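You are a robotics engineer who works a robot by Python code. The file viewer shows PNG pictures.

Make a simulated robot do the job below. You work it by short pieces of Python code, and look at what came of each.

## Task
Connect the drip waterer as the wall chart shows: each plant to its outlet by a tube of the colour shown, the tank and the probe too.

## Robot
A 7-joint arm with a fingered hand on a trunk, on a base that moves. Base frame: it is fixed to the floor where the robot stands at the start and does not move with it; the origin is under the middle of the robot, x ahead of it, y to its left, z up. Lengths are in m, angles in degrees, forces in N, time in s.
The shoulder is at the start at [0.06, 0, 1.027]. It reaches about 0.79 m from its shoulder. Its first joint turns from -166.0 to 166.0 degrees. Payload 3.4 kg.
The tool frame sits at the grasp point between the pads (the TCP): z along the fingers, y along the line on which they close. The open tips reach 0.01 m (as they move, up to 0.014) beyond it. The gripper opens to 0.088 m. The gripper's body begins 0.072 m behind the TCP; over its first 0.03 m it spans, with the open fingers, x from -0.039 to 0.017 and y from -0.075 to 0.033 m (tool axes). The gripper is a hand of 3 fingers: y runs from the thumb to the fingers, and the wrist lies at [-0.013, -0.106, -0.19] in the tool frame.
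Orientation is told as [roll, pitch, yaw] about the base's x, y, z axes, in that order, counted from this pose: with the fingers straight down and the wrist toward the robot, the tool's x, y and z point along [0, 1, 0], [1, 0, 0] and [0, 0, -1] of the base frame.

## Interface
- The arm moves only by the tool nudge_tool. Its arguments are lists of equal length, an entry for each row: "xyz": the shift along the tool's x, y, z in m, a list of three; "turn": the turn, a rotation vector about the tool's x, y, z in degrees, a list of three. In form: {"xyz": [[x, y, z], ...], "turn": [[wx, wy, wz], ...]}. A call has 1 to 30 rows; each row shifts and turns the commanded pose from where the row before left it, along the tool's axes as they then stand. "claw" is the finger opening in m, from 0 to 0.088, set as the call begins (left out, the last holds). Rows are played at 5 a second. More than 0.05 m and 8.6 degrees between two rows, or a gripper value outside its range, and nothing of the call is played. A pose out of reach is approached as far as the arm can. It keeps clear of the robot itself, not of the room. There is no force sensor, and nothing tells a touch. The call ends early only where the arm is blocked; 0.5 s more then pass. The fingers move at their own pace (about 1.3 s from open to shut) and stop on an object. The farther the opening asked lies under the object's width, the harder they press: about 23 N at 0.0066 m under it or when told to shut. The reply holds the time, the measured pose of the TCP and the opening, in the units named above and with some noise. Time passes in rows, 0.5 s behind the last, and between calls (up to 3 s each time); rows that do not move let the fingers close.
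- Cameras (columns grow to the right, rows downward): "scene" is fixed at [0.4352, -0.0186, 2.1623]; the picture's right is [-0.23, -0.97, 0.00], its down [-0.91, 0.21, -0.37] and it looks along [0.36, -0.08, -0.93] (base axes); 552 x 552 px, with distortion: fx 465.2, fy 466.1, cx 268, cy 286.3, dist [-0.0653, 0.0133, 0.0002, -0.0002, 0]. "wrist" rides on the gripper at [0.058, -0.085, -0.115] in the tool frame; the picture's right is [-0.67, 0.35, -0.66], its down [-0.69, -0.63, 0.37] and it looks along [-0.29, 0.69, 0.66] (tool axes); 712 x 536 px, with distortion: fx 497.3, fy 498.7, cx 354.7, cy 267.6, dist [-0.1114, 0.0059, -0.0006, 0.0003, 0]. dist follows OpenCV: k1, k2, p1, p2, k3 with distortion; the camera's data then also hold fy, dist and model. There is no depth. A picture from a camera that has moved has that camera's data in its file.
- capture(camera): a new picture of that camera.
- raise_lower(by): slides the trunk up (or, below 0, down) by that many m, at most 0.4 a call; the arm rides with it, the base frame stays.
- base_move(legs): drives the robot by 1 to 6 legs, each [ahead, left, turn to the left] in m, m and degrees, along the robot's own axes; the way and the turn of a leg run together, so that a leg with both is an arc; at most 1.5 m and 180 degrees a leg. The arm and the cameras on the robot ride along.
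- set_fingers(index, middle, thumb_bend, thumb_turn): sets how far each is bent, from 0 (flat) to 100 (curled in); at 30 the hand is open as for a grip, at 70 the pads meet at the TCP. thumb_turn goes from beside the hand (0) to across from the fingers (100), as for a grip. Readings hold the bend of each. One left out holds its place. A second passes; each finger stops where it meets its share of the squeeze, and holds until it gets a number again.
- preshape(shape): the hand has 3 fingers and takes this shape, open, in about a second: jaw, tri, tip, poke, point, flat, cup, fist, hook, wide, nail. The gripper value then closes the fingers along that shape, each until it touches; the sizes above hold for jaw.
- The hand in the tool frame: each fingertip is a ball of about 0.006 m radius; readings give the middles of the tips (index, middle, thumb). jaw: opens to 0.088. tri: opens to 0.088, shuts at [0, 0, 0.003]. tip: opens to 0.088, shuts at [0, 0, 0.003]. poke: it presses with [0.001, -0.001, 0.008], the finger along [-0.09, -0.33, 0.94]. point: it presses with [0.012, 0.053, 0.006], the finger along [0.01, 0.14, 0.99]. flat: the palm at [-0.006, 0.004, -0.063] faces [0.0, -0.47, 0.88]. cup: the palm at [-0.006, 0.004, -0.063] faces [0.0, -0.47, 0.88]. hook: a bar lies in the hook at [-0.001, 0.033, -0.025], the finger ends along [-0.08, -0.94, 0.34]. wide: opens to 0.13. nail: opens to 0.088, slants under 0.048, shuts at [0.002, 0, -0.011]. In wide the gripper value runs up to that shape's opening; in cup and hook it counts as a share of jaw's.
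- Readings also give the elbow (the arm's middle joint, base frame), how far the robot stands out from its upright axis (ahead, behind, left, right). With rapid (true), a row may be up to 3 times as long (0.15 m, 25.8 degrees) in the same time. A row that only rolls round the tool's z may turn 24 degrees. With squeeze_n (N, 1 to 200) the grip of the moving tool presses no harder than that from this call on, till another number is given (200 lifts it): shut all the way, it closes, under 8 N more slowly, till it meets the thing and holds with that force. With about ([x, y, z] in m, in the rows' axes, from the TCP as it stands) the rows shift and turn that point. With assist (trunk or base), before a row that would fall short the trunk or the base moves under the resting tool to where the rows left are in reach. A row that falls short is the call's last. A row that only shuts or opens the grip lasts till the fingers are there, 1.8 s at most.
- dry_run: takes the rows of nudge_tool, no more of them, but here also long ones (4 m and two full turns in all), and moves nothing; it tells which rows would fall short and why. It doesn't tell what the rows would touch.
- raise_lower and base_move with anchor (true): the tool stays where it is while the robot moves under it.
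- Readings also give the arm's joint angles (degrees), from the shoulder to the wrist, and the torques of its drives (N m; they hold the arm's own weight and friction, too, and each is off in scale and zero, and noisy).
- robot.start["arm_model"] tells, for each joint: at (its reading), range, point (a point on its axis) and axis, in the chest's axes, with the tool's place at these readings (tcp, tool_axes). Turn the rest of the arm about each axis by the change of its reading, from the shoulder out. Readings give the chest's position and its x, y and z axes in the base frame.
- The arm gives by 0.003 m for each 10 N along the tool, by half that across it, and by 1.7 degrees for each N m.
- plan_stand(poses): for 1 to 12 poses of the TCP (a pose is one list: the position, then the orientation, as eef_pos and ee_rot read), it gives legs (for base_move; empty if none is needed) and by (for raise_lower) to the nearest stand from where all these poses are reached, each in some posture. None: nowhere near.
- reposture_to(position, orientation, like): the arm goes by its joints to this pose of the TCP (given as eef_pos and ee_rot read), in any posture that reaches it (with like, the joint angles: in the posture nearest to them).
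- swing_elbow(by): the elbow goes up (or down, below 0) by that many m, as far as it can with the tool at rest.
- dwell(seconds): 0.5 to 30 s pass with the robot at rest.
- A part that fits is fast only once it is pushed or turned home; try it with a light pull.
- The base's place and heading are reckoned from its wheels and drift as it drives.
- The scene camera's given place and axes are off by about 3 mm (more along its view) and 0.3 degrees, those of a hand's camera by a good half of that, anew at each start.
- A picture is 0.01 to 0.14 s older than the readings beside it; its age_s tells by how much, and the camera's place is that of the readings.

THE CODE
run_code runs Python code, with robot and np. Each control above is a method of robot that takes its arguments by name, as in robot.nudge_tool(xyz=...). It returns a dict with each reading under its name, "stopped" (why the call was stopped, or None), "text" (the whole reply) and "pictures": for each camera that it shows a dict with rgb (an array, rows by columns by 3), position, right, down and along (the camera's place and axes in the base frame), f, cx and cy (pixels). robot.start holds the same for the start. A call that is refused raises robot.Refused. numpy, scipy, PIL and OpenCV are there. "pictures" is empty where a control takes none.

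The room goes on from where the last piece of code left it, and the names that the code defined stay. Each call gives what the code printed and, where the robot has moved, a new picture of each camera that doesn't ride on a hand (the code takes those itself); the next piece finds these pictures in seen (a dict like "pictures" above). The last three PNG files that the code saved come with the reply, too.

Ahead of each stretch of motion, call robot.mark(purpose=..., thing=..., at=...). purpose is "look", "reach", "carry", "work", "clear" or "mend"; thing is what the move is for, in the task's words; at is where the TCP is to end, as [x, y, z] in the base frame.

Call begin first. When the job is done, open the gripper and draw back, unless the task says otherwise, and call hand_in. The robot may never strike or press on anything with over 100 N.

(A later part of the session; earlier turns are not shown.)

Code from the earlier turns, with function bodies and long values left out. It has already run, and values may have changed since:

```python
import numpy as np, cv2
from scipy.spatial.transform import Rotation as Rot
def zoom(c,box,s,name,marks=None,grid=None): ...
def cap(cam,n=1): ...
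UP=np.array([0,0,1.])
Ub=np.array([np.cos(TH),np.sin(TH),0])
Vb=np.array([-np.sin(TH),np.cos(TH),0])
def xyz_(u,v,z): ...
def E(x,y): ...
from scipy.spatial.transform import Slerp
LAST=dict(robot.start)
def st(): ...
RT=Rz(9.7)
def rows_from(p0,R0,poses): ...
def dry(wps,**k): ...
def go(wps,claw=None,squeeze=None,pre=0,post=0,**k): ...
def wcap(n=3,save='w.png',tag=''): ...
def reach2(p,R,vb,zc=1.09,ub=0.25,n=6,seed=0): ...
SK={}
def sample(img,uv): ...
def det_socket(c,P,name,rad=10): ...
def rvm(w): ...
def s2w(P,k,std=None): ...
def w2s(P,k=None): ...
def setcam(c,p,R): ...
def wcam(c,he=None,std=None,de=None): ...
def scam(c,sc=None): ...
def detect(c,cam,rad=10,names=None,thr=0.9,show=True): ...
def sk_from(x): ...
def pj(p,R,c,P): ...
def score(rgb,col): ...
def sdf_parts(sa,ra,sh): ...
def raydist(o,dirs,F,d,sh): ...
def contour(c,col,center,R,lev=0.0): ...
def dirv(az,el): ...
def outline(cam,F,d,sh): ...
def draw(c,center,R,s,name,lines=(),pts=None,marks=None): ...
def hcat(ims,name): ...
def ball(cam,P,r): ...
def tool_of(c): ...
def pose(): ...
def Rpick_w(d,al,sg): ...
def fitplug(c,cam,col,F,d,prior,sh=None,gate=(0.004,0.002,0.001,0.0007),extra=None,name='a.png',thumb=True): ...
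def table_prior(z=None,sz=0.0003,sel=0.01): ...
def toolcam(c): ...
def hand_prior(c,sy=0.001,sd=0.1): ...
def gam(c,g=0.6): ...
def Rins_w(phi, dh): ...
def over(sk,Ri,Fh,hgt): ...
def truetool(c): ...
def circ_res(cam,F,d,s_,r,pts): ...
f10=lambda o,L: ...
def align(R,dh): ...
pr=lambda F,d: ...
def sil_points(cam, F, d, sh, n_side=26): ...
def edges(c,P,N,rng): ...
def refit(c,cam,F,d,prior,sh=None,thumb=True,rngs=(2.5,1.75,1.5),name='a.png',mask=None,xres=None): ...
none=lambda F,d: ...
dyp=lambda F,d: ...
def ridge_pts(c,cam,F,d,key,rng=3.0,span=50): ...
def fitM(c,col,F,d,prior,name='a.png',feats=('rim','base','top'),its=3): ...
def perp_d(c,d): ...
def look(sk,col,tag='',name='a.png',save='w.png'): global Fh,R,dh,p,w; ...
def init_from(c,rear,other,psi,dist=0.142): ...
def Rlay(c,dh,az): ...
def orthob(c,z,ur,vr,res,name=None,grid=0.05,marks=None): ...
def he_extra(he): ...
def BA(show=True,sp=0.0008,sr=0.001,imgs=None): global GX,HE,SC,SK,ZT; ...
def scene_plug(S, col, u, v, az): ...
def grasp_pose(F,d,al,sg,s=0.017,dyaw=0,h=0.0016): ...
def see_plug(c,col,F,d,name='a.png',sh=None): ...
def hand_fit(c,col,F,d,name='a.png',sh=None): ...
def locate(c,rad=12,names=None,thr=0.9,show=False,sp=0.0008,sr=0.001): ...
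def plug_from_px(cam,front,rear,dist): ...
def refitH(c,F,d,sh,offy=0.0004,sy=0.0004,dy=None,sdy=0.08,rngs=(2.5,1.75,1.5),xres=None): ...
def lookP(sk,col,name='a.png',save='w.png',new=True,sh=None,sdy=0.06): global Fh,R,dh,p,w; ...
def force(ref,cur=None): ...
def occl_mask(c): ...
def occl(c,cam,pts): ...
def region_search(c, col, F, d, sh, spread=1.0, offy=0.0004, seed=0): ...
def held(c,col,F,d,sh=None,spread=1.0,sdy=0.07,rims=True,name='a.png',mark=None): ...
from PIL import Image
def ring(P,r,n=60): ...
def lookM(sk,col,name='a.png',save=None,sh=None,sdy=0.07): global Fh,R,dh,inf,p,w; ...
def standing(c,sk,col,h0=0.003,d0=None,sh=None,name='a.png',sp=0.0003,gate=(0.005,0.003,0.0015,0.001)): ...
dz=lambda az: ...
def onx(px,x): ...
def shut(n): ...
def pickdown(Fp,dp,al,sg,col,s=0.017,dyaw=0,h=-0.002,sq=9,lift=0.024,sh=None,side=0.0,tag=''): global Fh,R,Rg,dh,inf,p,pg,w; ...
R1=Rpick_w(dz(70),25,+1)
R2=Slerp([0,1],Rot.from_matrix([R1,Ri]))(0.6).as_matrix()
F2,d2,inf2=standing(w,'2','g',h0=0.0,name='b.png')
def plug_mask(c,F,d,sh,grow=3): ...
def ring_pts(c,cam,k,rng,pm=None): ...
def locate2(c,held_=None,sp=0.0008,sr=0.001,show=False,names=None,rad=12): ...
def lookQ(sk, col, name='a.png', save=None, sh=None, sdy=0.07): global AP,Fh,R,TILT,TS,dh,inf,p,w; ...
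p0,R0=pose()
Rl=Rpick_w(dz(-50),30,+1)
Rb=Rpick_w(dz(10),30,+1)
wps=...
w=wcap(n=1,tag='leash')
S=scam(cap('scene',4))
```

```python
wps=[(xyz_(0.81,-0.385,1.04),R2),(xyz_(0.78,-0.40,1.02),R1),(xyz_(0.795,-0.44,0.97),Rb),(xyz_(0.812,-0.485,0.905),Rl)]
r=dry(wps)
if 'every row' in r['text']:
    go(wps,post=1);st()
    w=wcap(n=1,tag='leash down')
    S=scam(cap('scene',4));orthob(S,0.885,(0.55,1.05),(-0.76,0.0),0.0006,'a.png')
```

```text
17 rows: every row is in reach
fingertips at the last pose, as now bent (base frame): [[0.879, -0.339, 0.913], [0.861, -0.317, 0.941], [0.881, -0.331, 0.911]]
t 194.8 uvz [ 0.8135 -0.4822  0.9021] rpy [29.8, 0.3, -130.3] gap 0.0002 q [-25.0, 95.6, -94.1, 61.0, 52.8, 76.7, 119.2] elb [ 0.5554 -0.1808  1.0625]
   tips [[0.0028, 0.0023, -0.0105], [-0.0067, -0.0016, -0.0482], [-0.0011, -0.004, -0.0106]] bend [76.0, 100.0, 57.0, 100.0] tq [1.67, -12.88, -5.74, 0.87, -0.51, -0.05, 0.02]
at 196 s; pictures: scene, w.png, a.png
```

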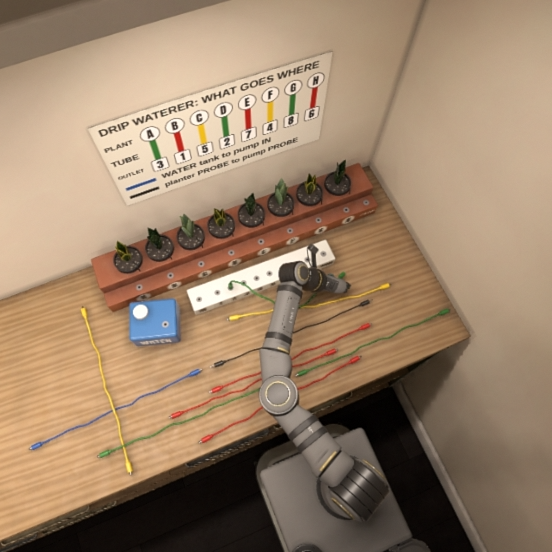

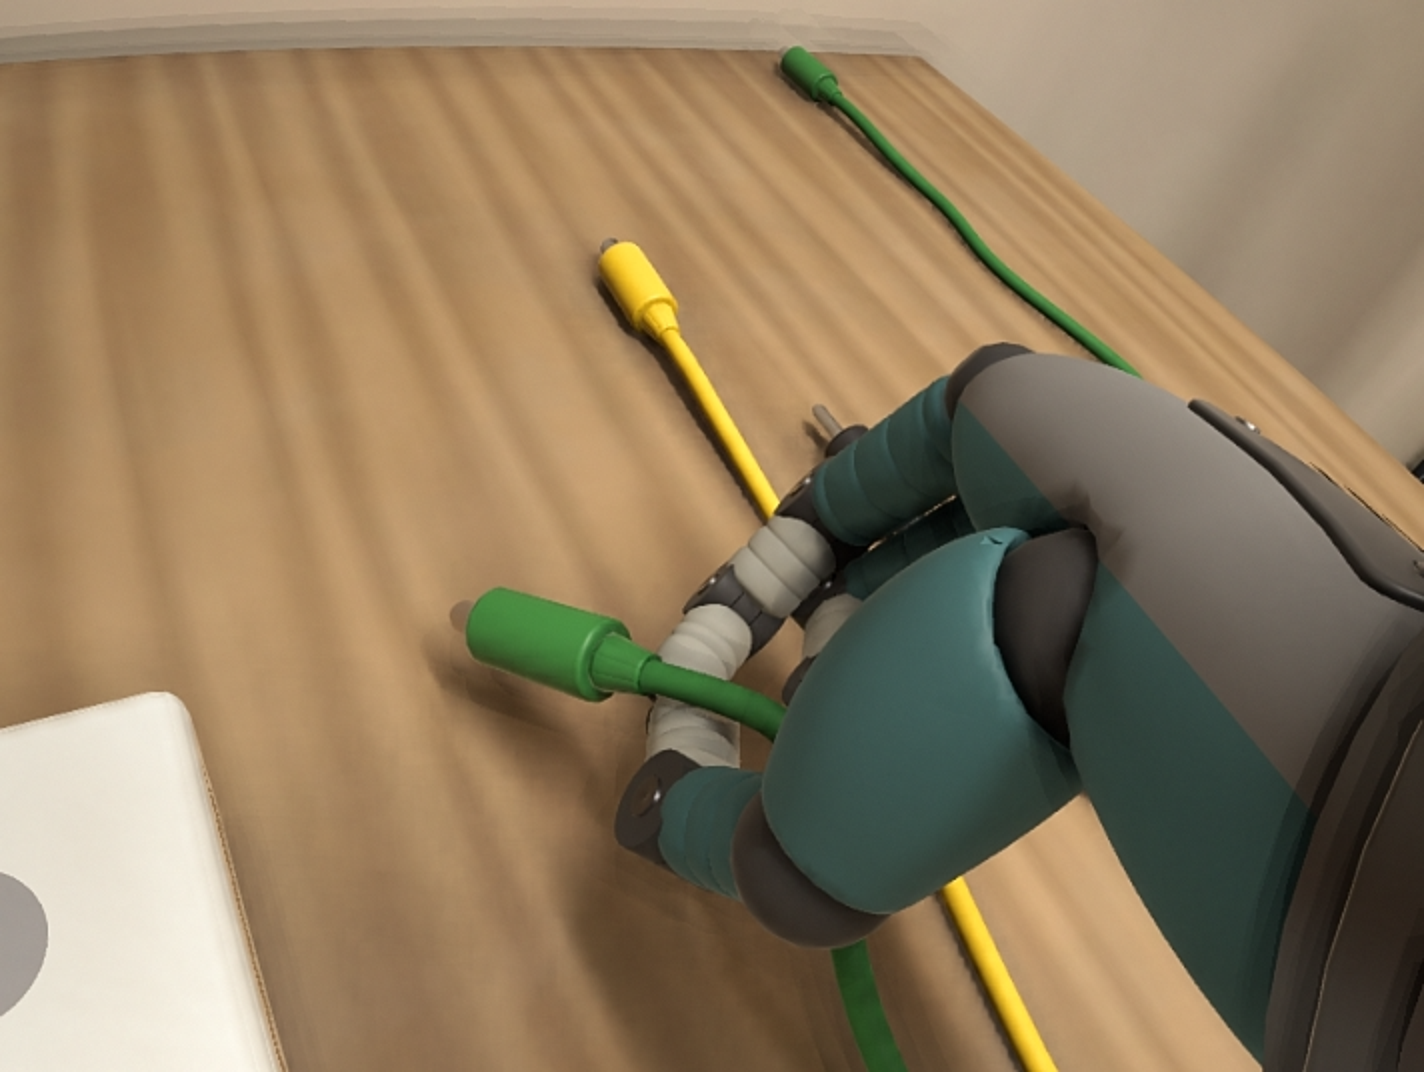

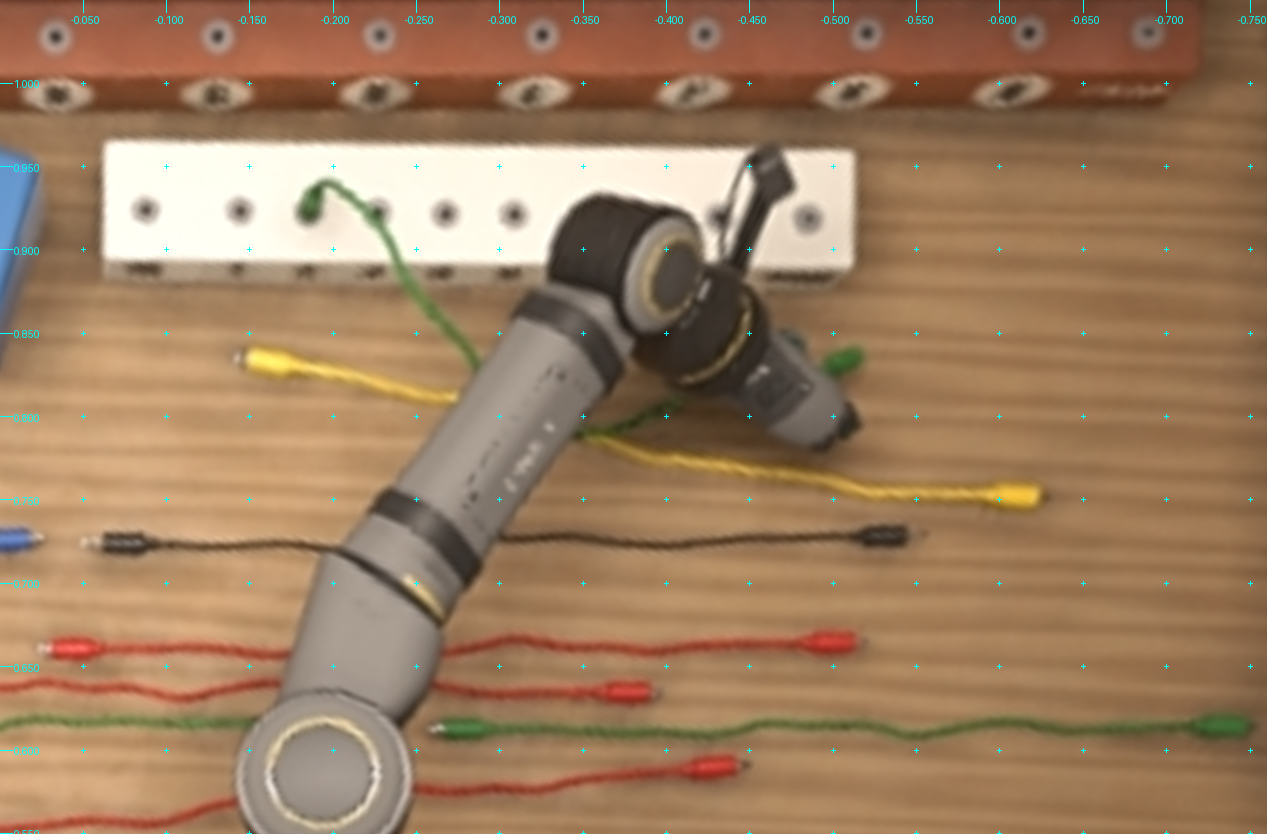

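```python
p0,R0=pose()
go([(xyz_(0.806,-0.503,0.884),R0)],vmax=0.015)
aM=np.radians(45);dM=np.array([-np.cos(aM),-0.06,np.sin(aM)]);dM/=np.linalg.norm(dM);GM=np.array([0.002,-0.0012,-0.0112])
Rp=Rins_w(10,dM);hv=lambda phi:RT@np.array([np.cos(np.radians(phi)),np.sin(np.radians(phi)),0])
ph=SK['2']+UP*0.020-Ub*0.002-Vb*0.002-Rp@GM
p0,R0=pose();sl=Slerp([0,1],Rot.from_matrix([R0,Rp]))
wps=[(p0+UP*0.035,R0),(xyz_(0.78,-0.42,0.98),sl(0.35).as_matrix()),(xyz_(0.775,-0.26,1.0),sl(0.85).as_matrix()),(xyz_(0.82,-0.198,0.972),Rp),(ph-hv(10)*0.03+UP*0.008,Rp)]
r=dry(wps)
if 'every row' in r['text']:
    robot.mark(purpose='mend',thing='green tube plug in outlet 2',at=list(map(float,ph)))
    go(wps,claw=0.023,pre=3,post=1);st()
    w=wcap(n=2,tag='2 hoverM');p,R=locate2(w,show=True)
    Fs,ds,inf=standing(w,'2','g',h0=0.003,d0=d2,gate=(0.006,0.004,0.002,0.001),name='b.png')
    S=scam(cap('scene',4));orthob(S,0.885,(0.55,1.05),(-0.76,0.0),0.0006,'a.png')
```

```text
14 rows: every row is in reach
fingertips at the last pose, as now bent (base frame): [[0.9, -0.039, 0.948], [0.866, -0.047, 0.968], [0.894, -0.035, 0.945]]
t 204.2 uvz [ 0.8852 -0.1889  0.9386] rpy [45.0, -3.4, -67.4] gap 0.0239 q [-71.7, 93.8, -88.8, 94.2, 74.3, 33.0, 79.4] elb [ 0.4201 -0.0216  1.0665]
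   tips [[0.0025, 0.0188, -0.0113], [-0.0084, -0.0031, -0.04], [0.001, -0.0184, -0.0121]] bend [70.0, 93.0, 50.0, 100.0] tq [1.35, -10.38, -6.56, 0.45, 0.02, -0.67, -0.05]
de [ 0.28  0.8   0.3   0.95  0.92 -0.36] sd [0.14 0.1  0.21] bias -0.08 ['E', 'F', 'G', 'H', '1', '7', '8', 'pr', 'D'] {'D': (48, 0.12), '1': (48, 0.07), '2': (25, 0.07), '3': (31, 0.12), '4': (10, 0.1), '5': (30, 0.14)}
standing: gap 1.4 tilt [2.4 1.6] rear [-1.2 -1.3 25.7] 81 0.21 [0.37 0.22 0.45 0.91 0.24]
at 204 s; pictures: scene, w.png, b.png, a.png
```

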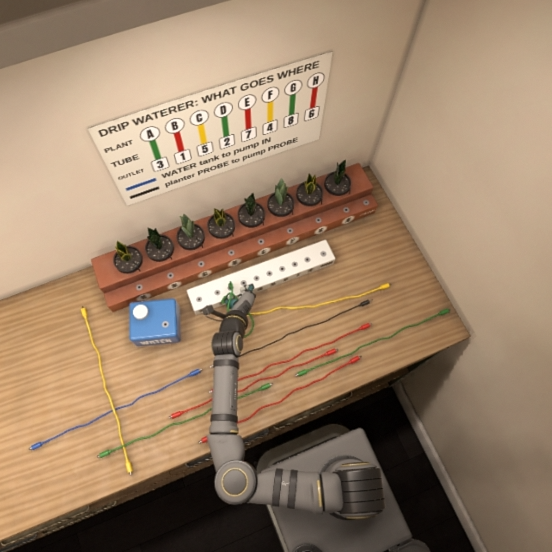

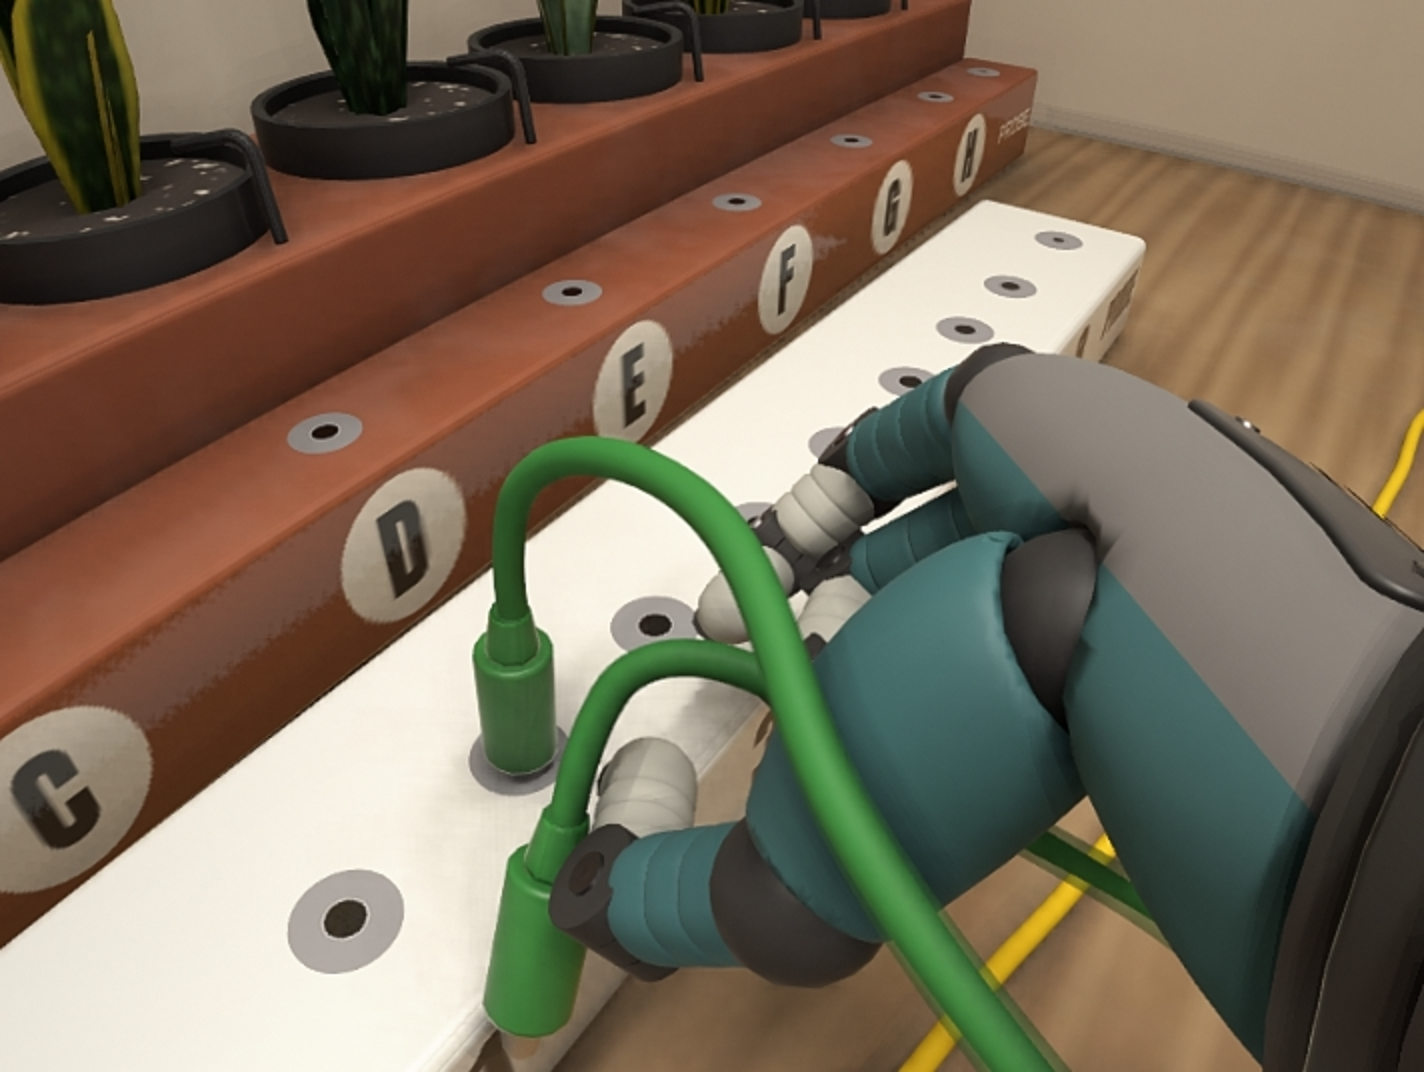

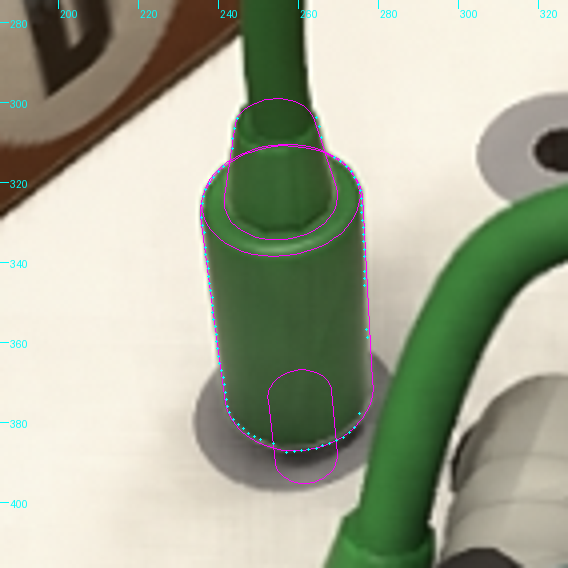

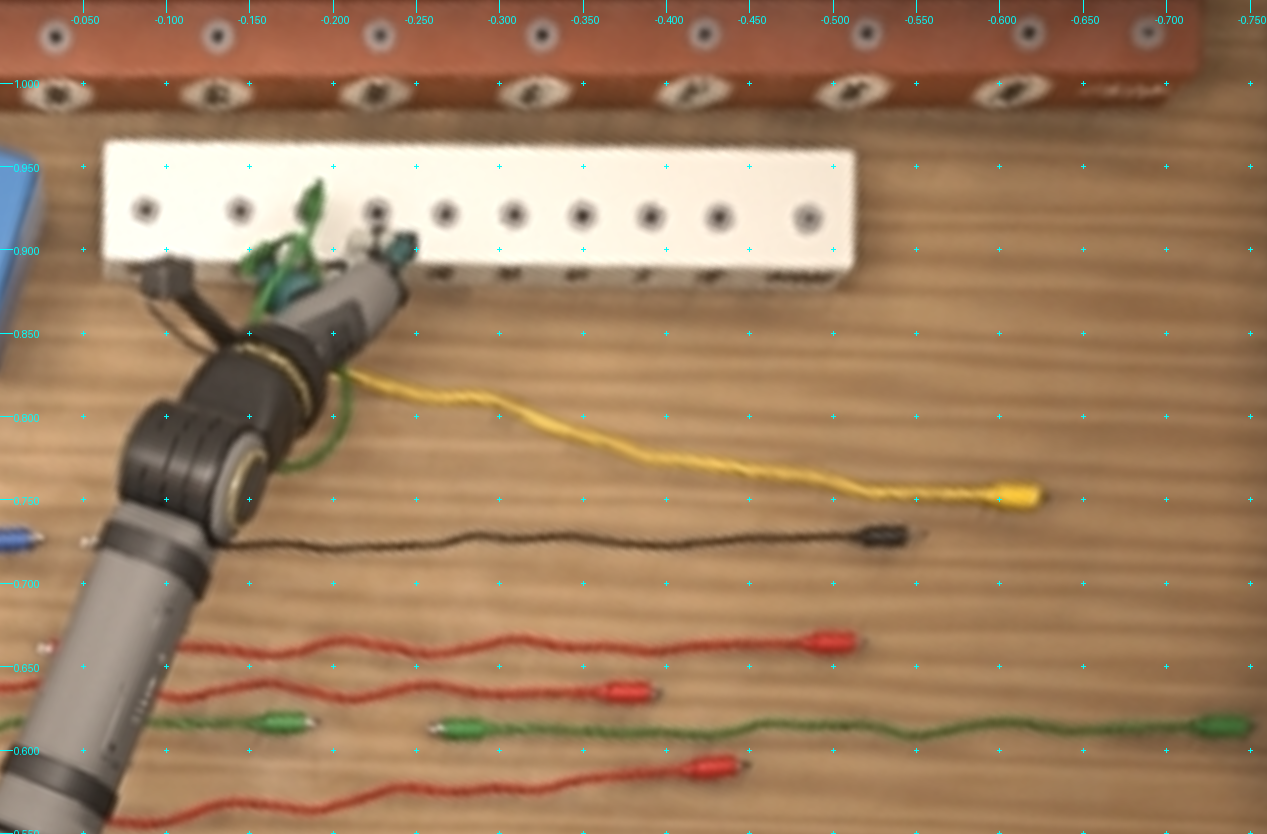

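```python
wps=[(xyz_(0.82,-0.198,0.975),Rp),(xyz_(0.78,-0.26,1.0),sl(0.85).as_matrix()),(xyz_(0.785,-0.41,0.98),sl(0.35).as_matrix()),(xyz_(0.803,-0.495,0.925),R0),(xyz_(0.803,-0.505,0.895),R0)]
r=dry(wps)
if 'every row' in r['text']:
    robot.mark(purpose='mend',thing='green tube hooked on the thumb',at=list(map(float,wps[-1][0])))
    go(wps,post=1);st()
    w=wcap(n=1,tag='leash down2')
    S=scam(cap('scene',4));orthob(S,0.885,(0.55,1.05),(-0.76,0.0),0.0006,'a.png')
```

```text
14 rows: every row is in reach
fingertips at the last pose, as now bent (base frame): [[0.864, -0.371, 0.905], [0.86, -0.34, 0.925], [0.886, -0.342, 0.904]]
t 207.8 uvz [ 0.8054 -0.5014  0.8957] rpy [29.9, -0.1, -130.2] gap 0.024 q [-24.2, 96.8, -93.7, 63.1, 53.8, 74.2, 117.3] elb [ 0.5593 -0.1812  1.0583]
   tips [[0.0025, 0.0188, -0.0113], [-0.0084, -0.0031, -0.04], [0.001, -0.0184, -0.0121]] bend [70.0, 93.0, 50.0, 100.0] tq [1.37, -12.07, -5.66, 1.38, -0.43, -0.22, 0.02]
at 208 s; pictures: scene, w.png, a.png
```

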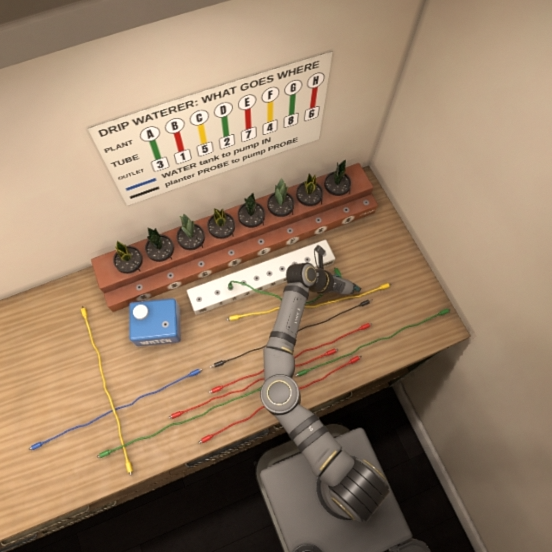

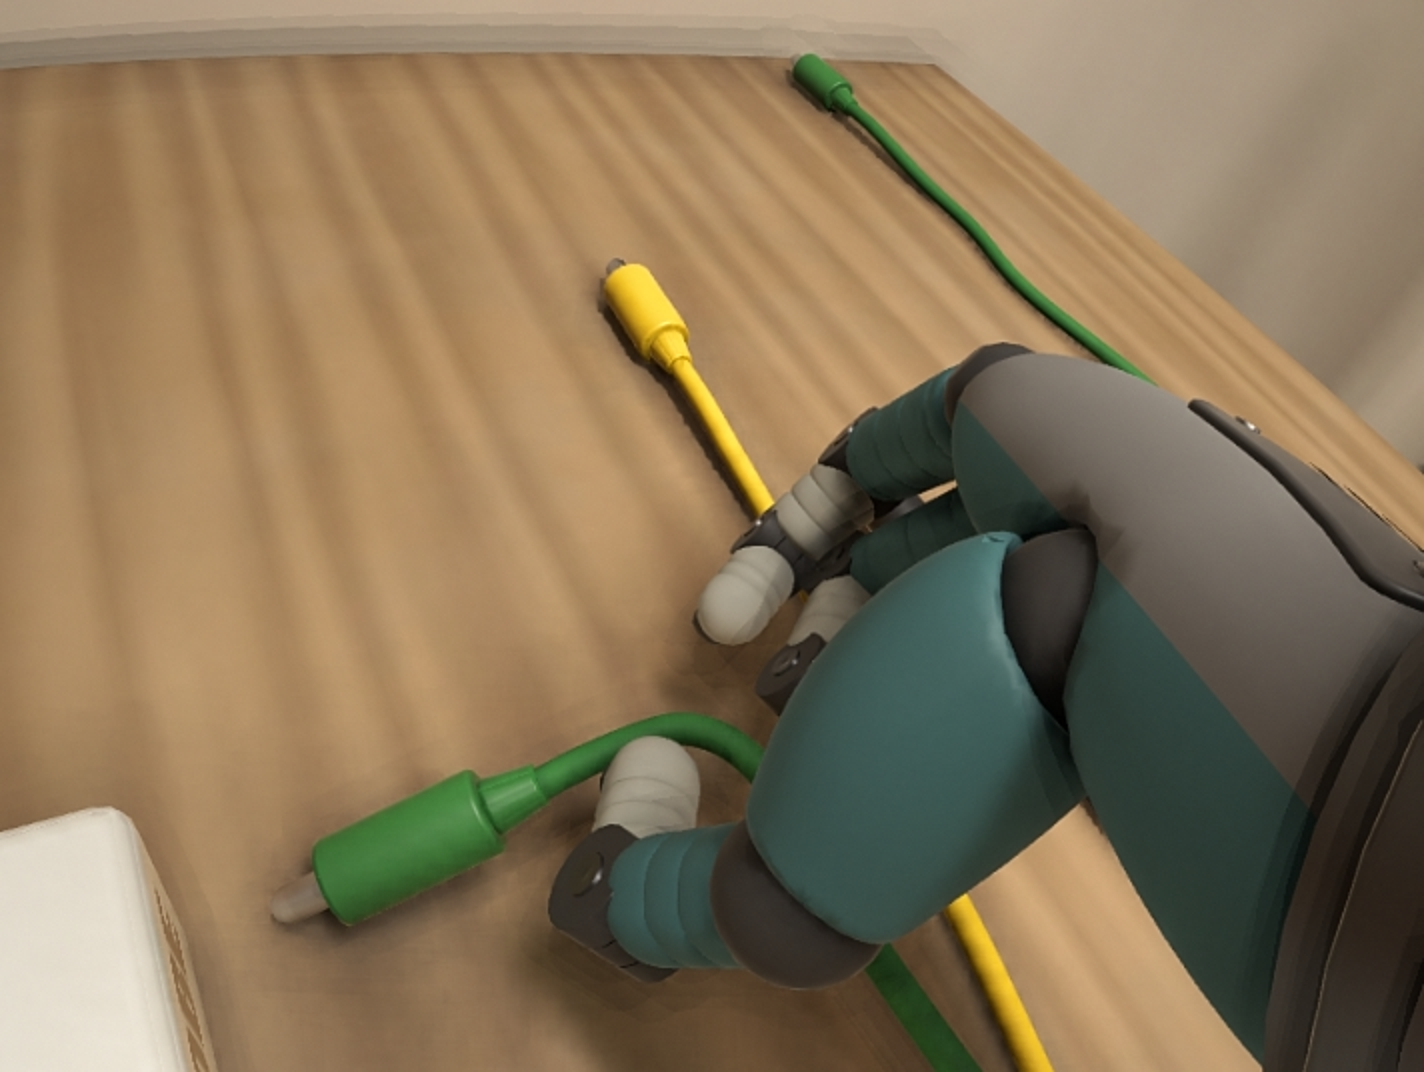

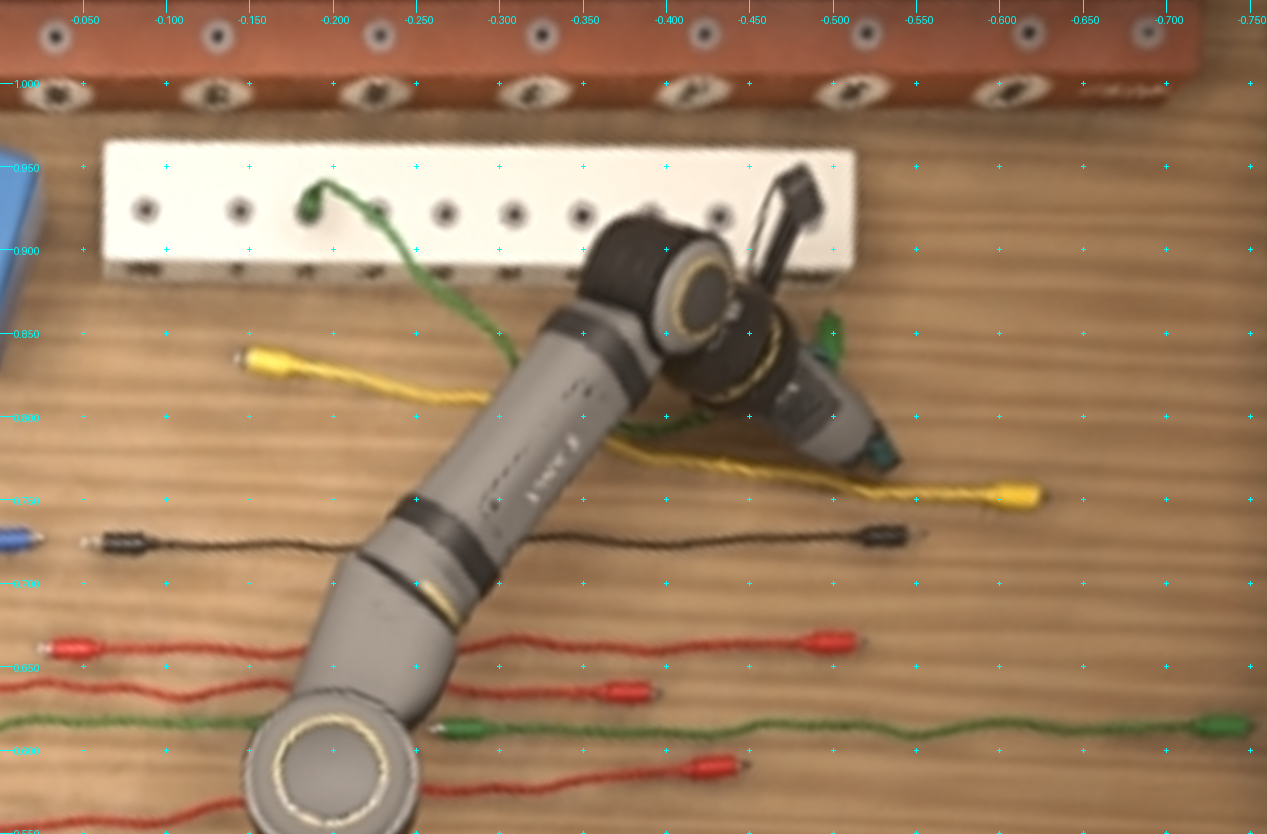

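```python
p0,R0=pose()
go([(p0+UP*0.012+Ub*0.004+Vb*0.004,R0),(p0+UP*0.05,R0)],claw=0.066,pre=3,vmax=0.02);st()
w=wcap(n=1,tag='free?')
```

```text
t 210.7 uvz [ 0.8051 -0.5009  0.9437] rpy [29.9, -0.1, -130.1] gap 0.0661 q [-24.1, 91.6, -95.6, 63.4, 50.9, 76.8, 114.1] elb [ 0.5589 -0.1831  1.0801]
   tips [[-0.0004, 0.0395, 0.0003], [-0.0084, -0.0031, -0.04], [0.0007, -0.0393, -0.0015]] bend [42.0, 93.0, 38.0, 100.0] tq [0.98, -12.75, -6.04, 1.17, -0.53, -0.11, -0.05]
at 211 s; pictures: scene, w.png
```

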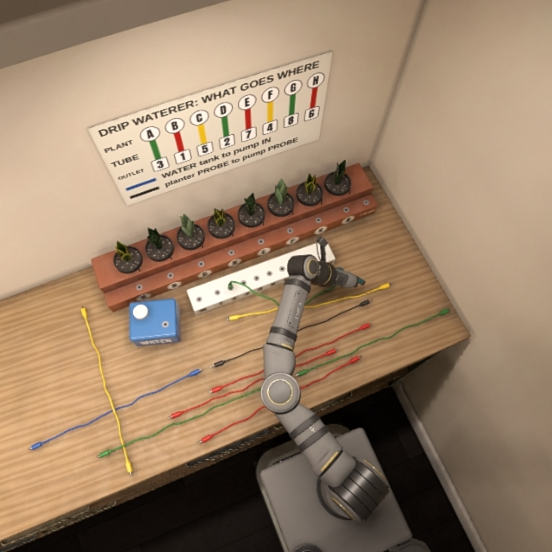

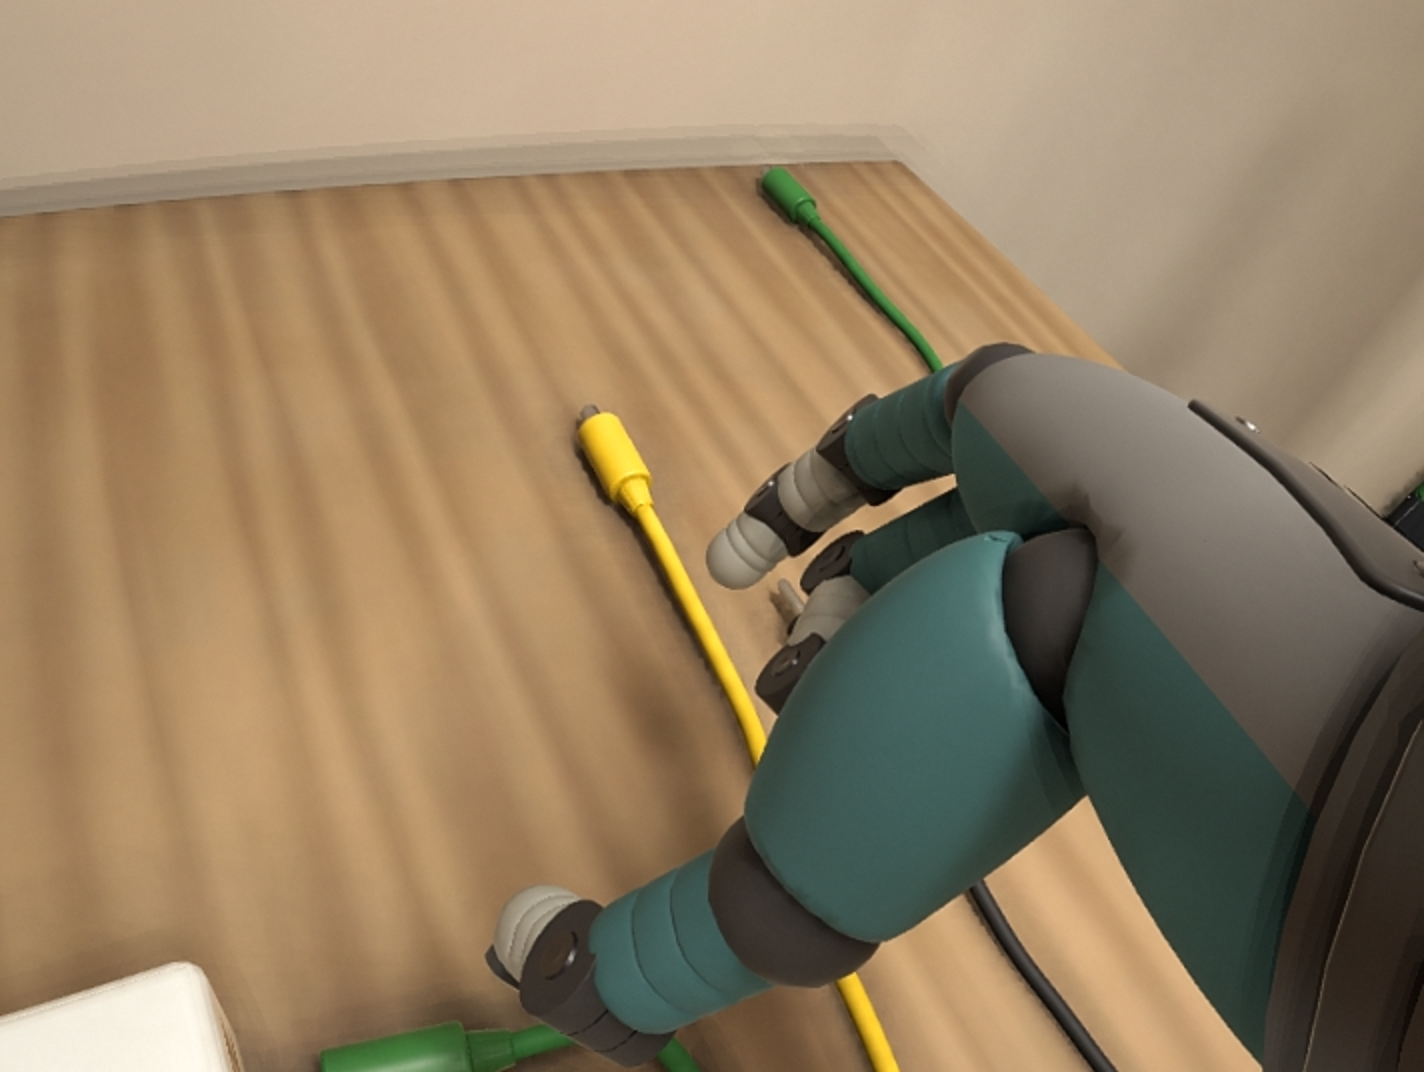

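```python
wps=[(xyz_(0.78,-0.42,0.99),sl(0.35).as_matrix()),(xyz_(0.775,-0.26,1.0),sl(0.85).as_matrix()),(xyz_(0.82,-0.198,0.972),Rp),(ph-hv(10)*0.03+UP*0.008,Rp)]
r=dry(wps)
if 'every row' in r['text']:
    robot.mark(purpose='reach',thing='green tube plug in outlet 2',at=list(map(float,ph)))
    go(wps,claw=0.023,post=1);st()
    w=wcap(n=2,tag='2 hoverM');p,R=locate2(w,show=True)
    Fs,ds,inf=standing(w,'2','g',h0=0.002,d0=ds,gate=(0.006,0.004,0.002,0.001),name='b.png')
    S=scam(cap('scene',4));orthob(S,0.885,(0.55,1.05),(-0.76,0.0),0.0006,'a.png')
```

```text
13 rows: every row is in reach
fingertips at the last pose, as now bent (base frame): [[0.918, -0.074, 0.941], [0.87, -0.048, 0.961], [0.887, -0.003, 0.937]]
t 213.9 uvz [ 0.8844 -0.1889  0.9387] rpy [45.1, -3.6, -67.0] gap 0.0226 q [-71.7, 93.6, -88.1, 94.6, 74.9, 32.1, 78.5] elb [ 0.4198 -0.0205  1.0707]
   tips [[0.0014, 0.0181, -0.0112], [-0.0084, -0.0033, -0.0389], [0.001, -0.0179, -0.0112]] bend [70.0, 93.0, 50.0, 100.0] tq [1.65, -9.8, -6.45, 0.56, -0.03, -0.67, -0.04]
de [-1.27  0.47 -0.87  0.71  0.6  -0.85] sd [0.14 0.1  0.19] bias -0.08 ['E', 'F', 'G', 'H', '1', '3', '7', '8', 'pr', 'D'] {'D': (48, 0.08), '1': (47, 0.07), '2': (35, 0.07), '3': (45, 0.06), '4': (25, 0.06), '5': (26, 0.09)}
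standing: gap 2.3 tilt [ 4.6 -1.1] rear [-1.9  0.  26.5] 87 0.26 [0.21 0.13 0.26 0.55 0.21]
at 214 s; pictures: scene, w.png, b.png, a.png
```

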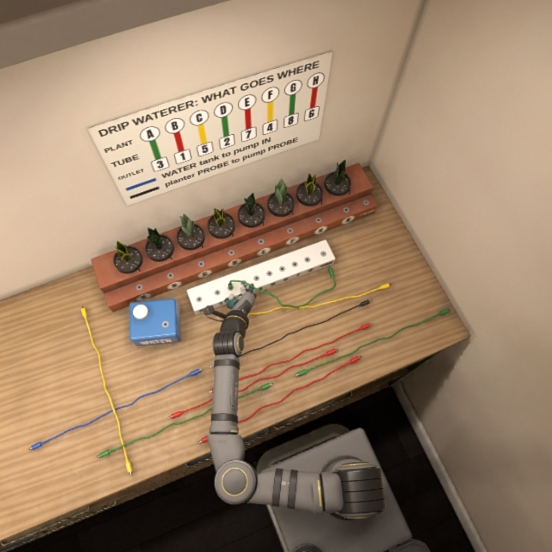

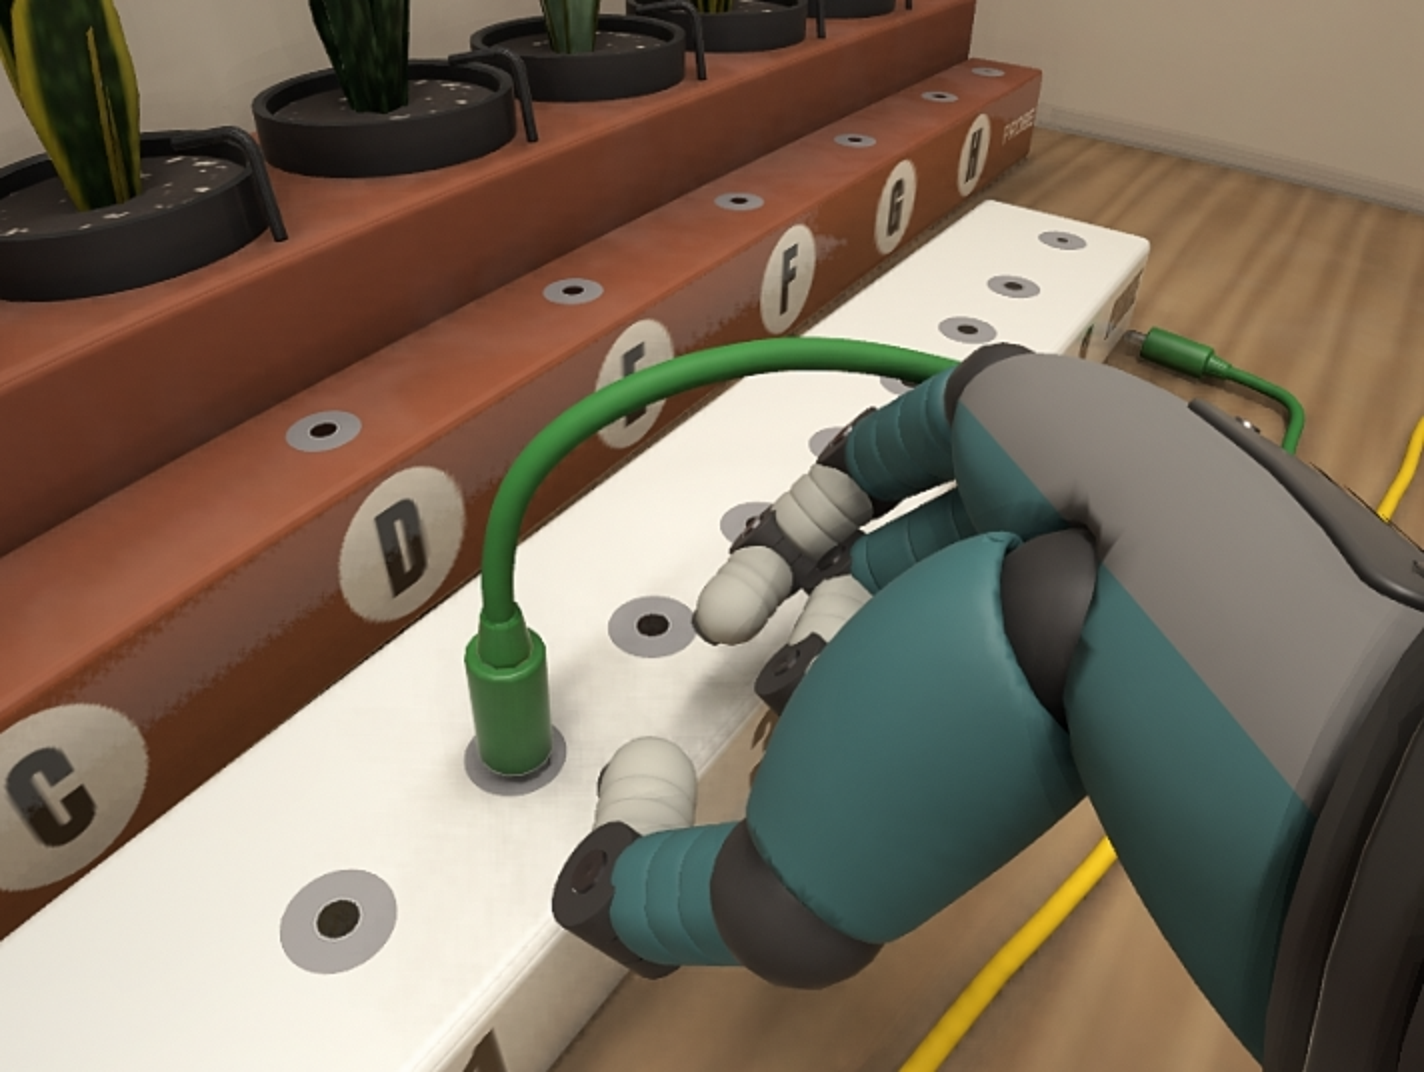

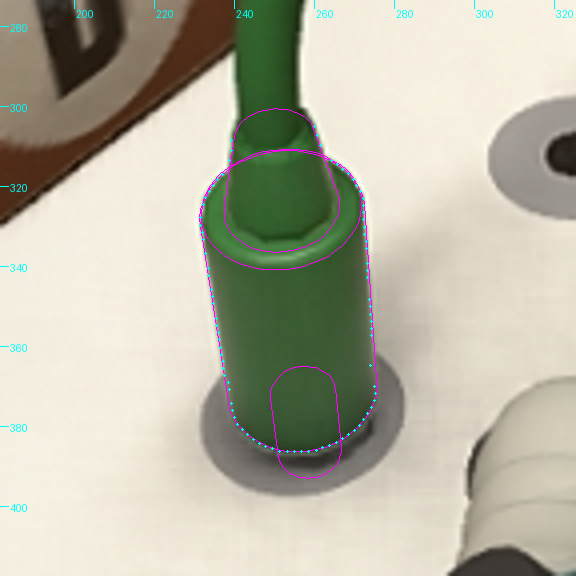

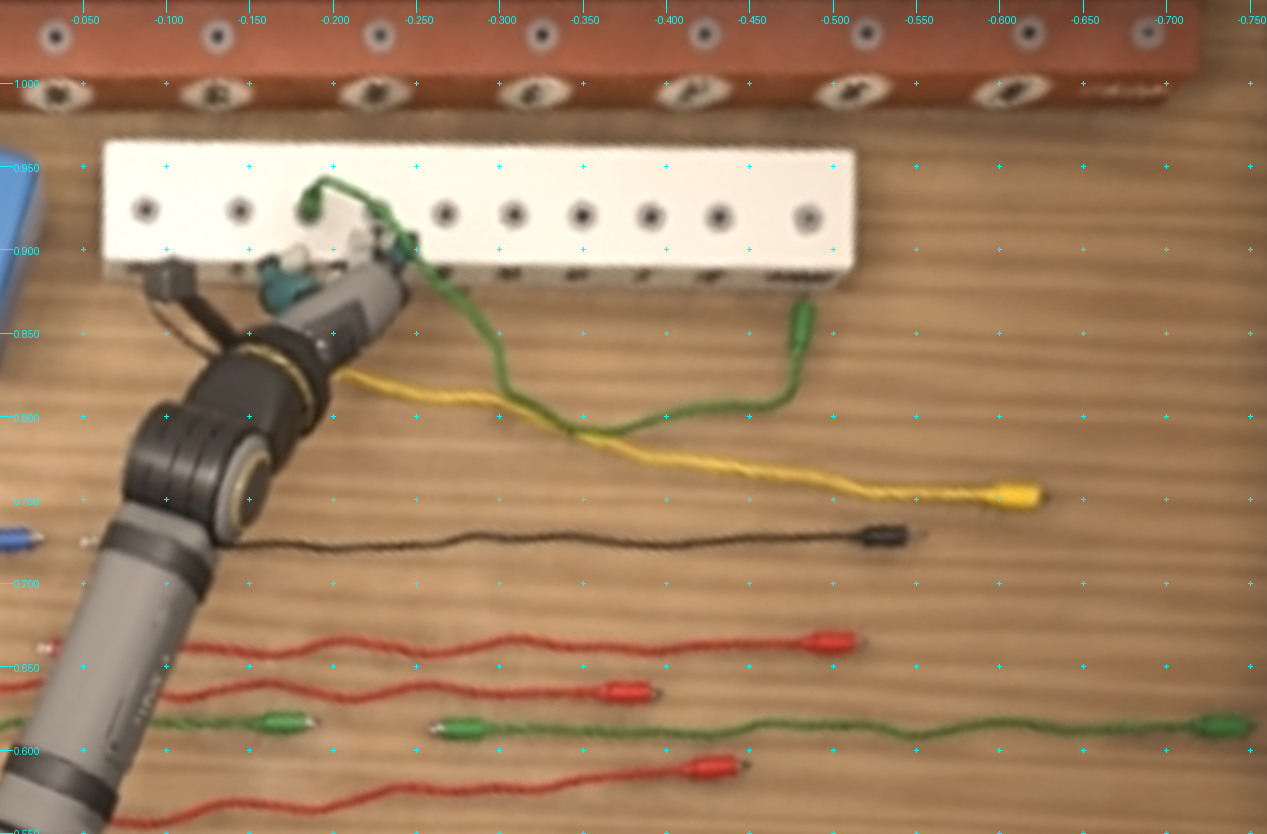

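```python
GP=np.array([0.0028,-0.001,-0.0107])
pg=Fs-ds*0.0175-Rp@GP
go([(pg-hv(10)*0.010+UP*0.001,Rp),(pg,Rp)],start=(p,R),vmax=0.012,post=0)
REF=dict(LAST);shut(18);print(force(REF))
w=wcap(n=1,tag='2 pinch',save=None);p,R=locate2(w)
Fh,dh=R.T@(Fs-p),R.T@ds
lookQ('2','g')
```

```text
[-1.5  1.7  0.7]
held al 47.9 dy -0.060 (region -0.056) s -17.7 out 1.0 n 44 med 0.20 dl -0.10 {'rim': (13, -0.08), 'base': (13, 0.12), 'top': (12, -0.01)} thumb x 2.5
['C', 'E', 'F', 'G', 'H', '1', '8', 'pr', 'D'] {'C': 32, 'D': 48, '1': 27, '3': 14, '4': 8} tip-sock [ 0.2  0.4 -7.2] tilt [2.9 0.6] axis at pinch [-1.1  0.1 19.5] t 216.9
at 217 s; pictures: scene, a.png
```

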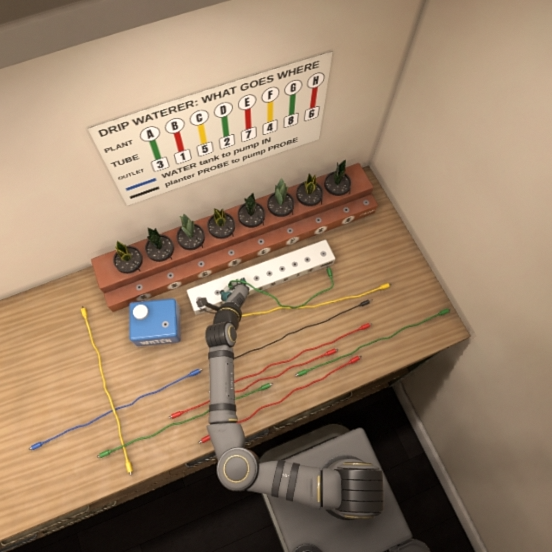

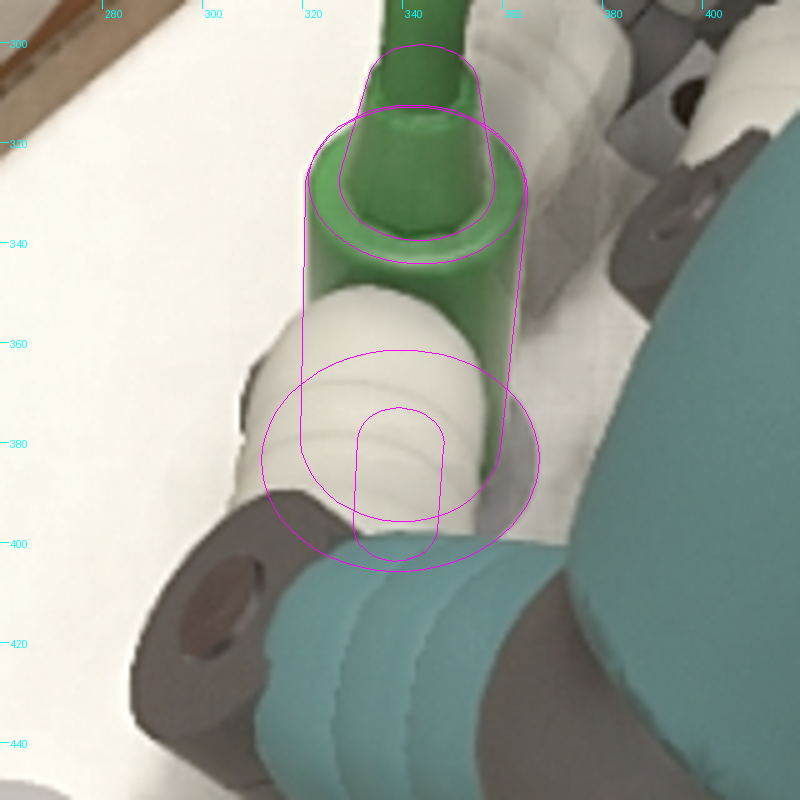

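```python
robot.mark(purpose='carry',thing='green tube plug to plant D',at=list(map(float,over('D',Rins_w(22,dh),Fh,0))))
REF=dict(LAST)
go([(p+UP*0.007+Ub*0.0009,R)],start=(p,R),vmax=0.005,squeeze=22);print(force(REF))
lookQ('2','g')
```

```text
[ 1.4 -2.5  9.4]
held al 45.1 dy -0.055 (region -0.042) s -18.8 out 0.9 n 48 med 0.17 dl -0.13 {'rim': (13, -0.09), 'base': (13, 0.09), 'top': (13, 0.01)} thumb x -0.1
['C', 'E', 'F', 'G', 'H', '1', '8', 'pr', 'D'] {'C': 37, 'D': 48, '1': 26, '3': 11} tip-sock [ 0.1  0.4 -6.4] tilt [ 0.3 -0.2] axis at pinch [-0.1  0.5 21.4] t 218.1
at 218 s; pictures: scene, a.png
```

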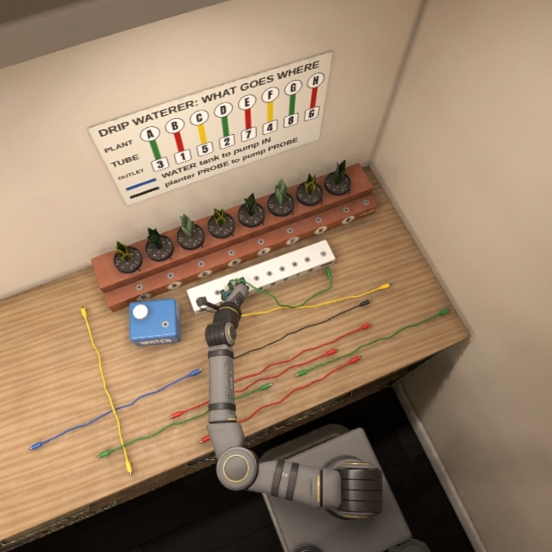

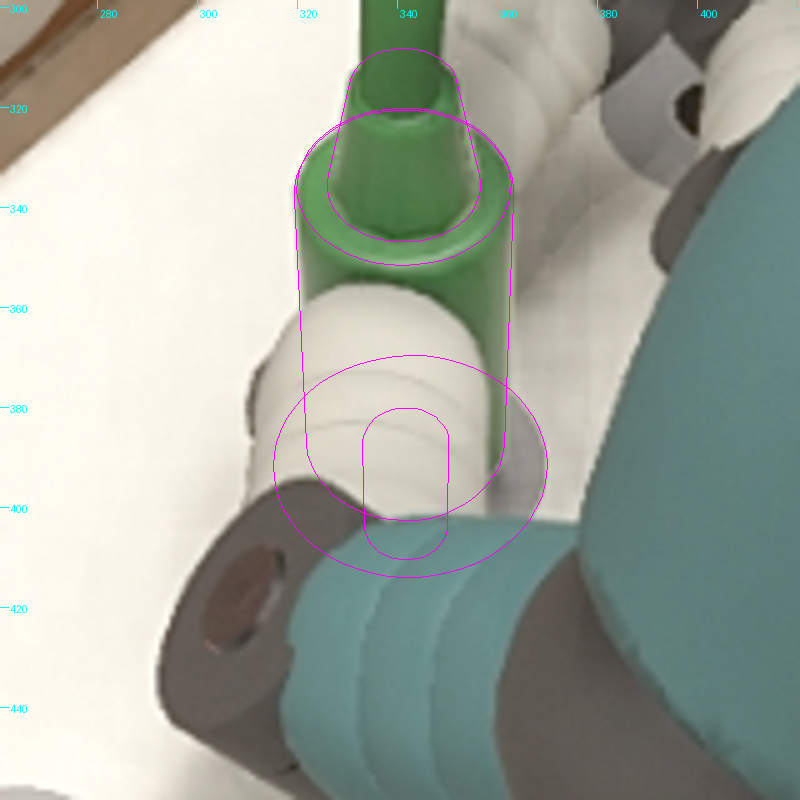

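```python
go([(p+UP*0.008,R),(p+UP*0.024,R)],start=(p,R),vmax=0.005);print(force(REF));st()
lookQ('2','g',save='w.png')
```

```text
[-1.5 -1.1  1. ]
t 220.0 uvz [ 0.9141 -0.1815  0.9614] rpy [45.2, -3.5, -66.8] gap 0.0044 q [-65.7, 93.0, -92.0, 84.9, 70.7, 36.6, 82.9] elb [ 0.4441 -0.035   1.0728]
   tips [[0.0032, 0.0088, -0.0088], [-0.0064, -0.0021, -0.0486], [0.0007, -0.0122, -0.0105]] bend [74.0, 100.0, 50.0, 100.0] tq [1.13, -11.5, -7.19, 1.07, -0.23, -0.52, -0.06]
held al 47.9 dy -0.062 (region -0.072) s -18.7 out 0.6 n 48 med 0.21 dl -0.11 {'rim': (13, -0.16), 'base': (13, 0.1), 'top': (13, 0.01)} thumb x 0.7
['C', 'E', 'F', 'G', 'H', 'pr', 'D'] {'C': 48, 'D': 48, '1': 16} tip-sock [ 0.8  0.5 22.3] tilt [3.  0.8] axis at pinch [-0.7  0.2 49.9] t 220.0
at 220 s; pictures: scene, w.png, a.png
```

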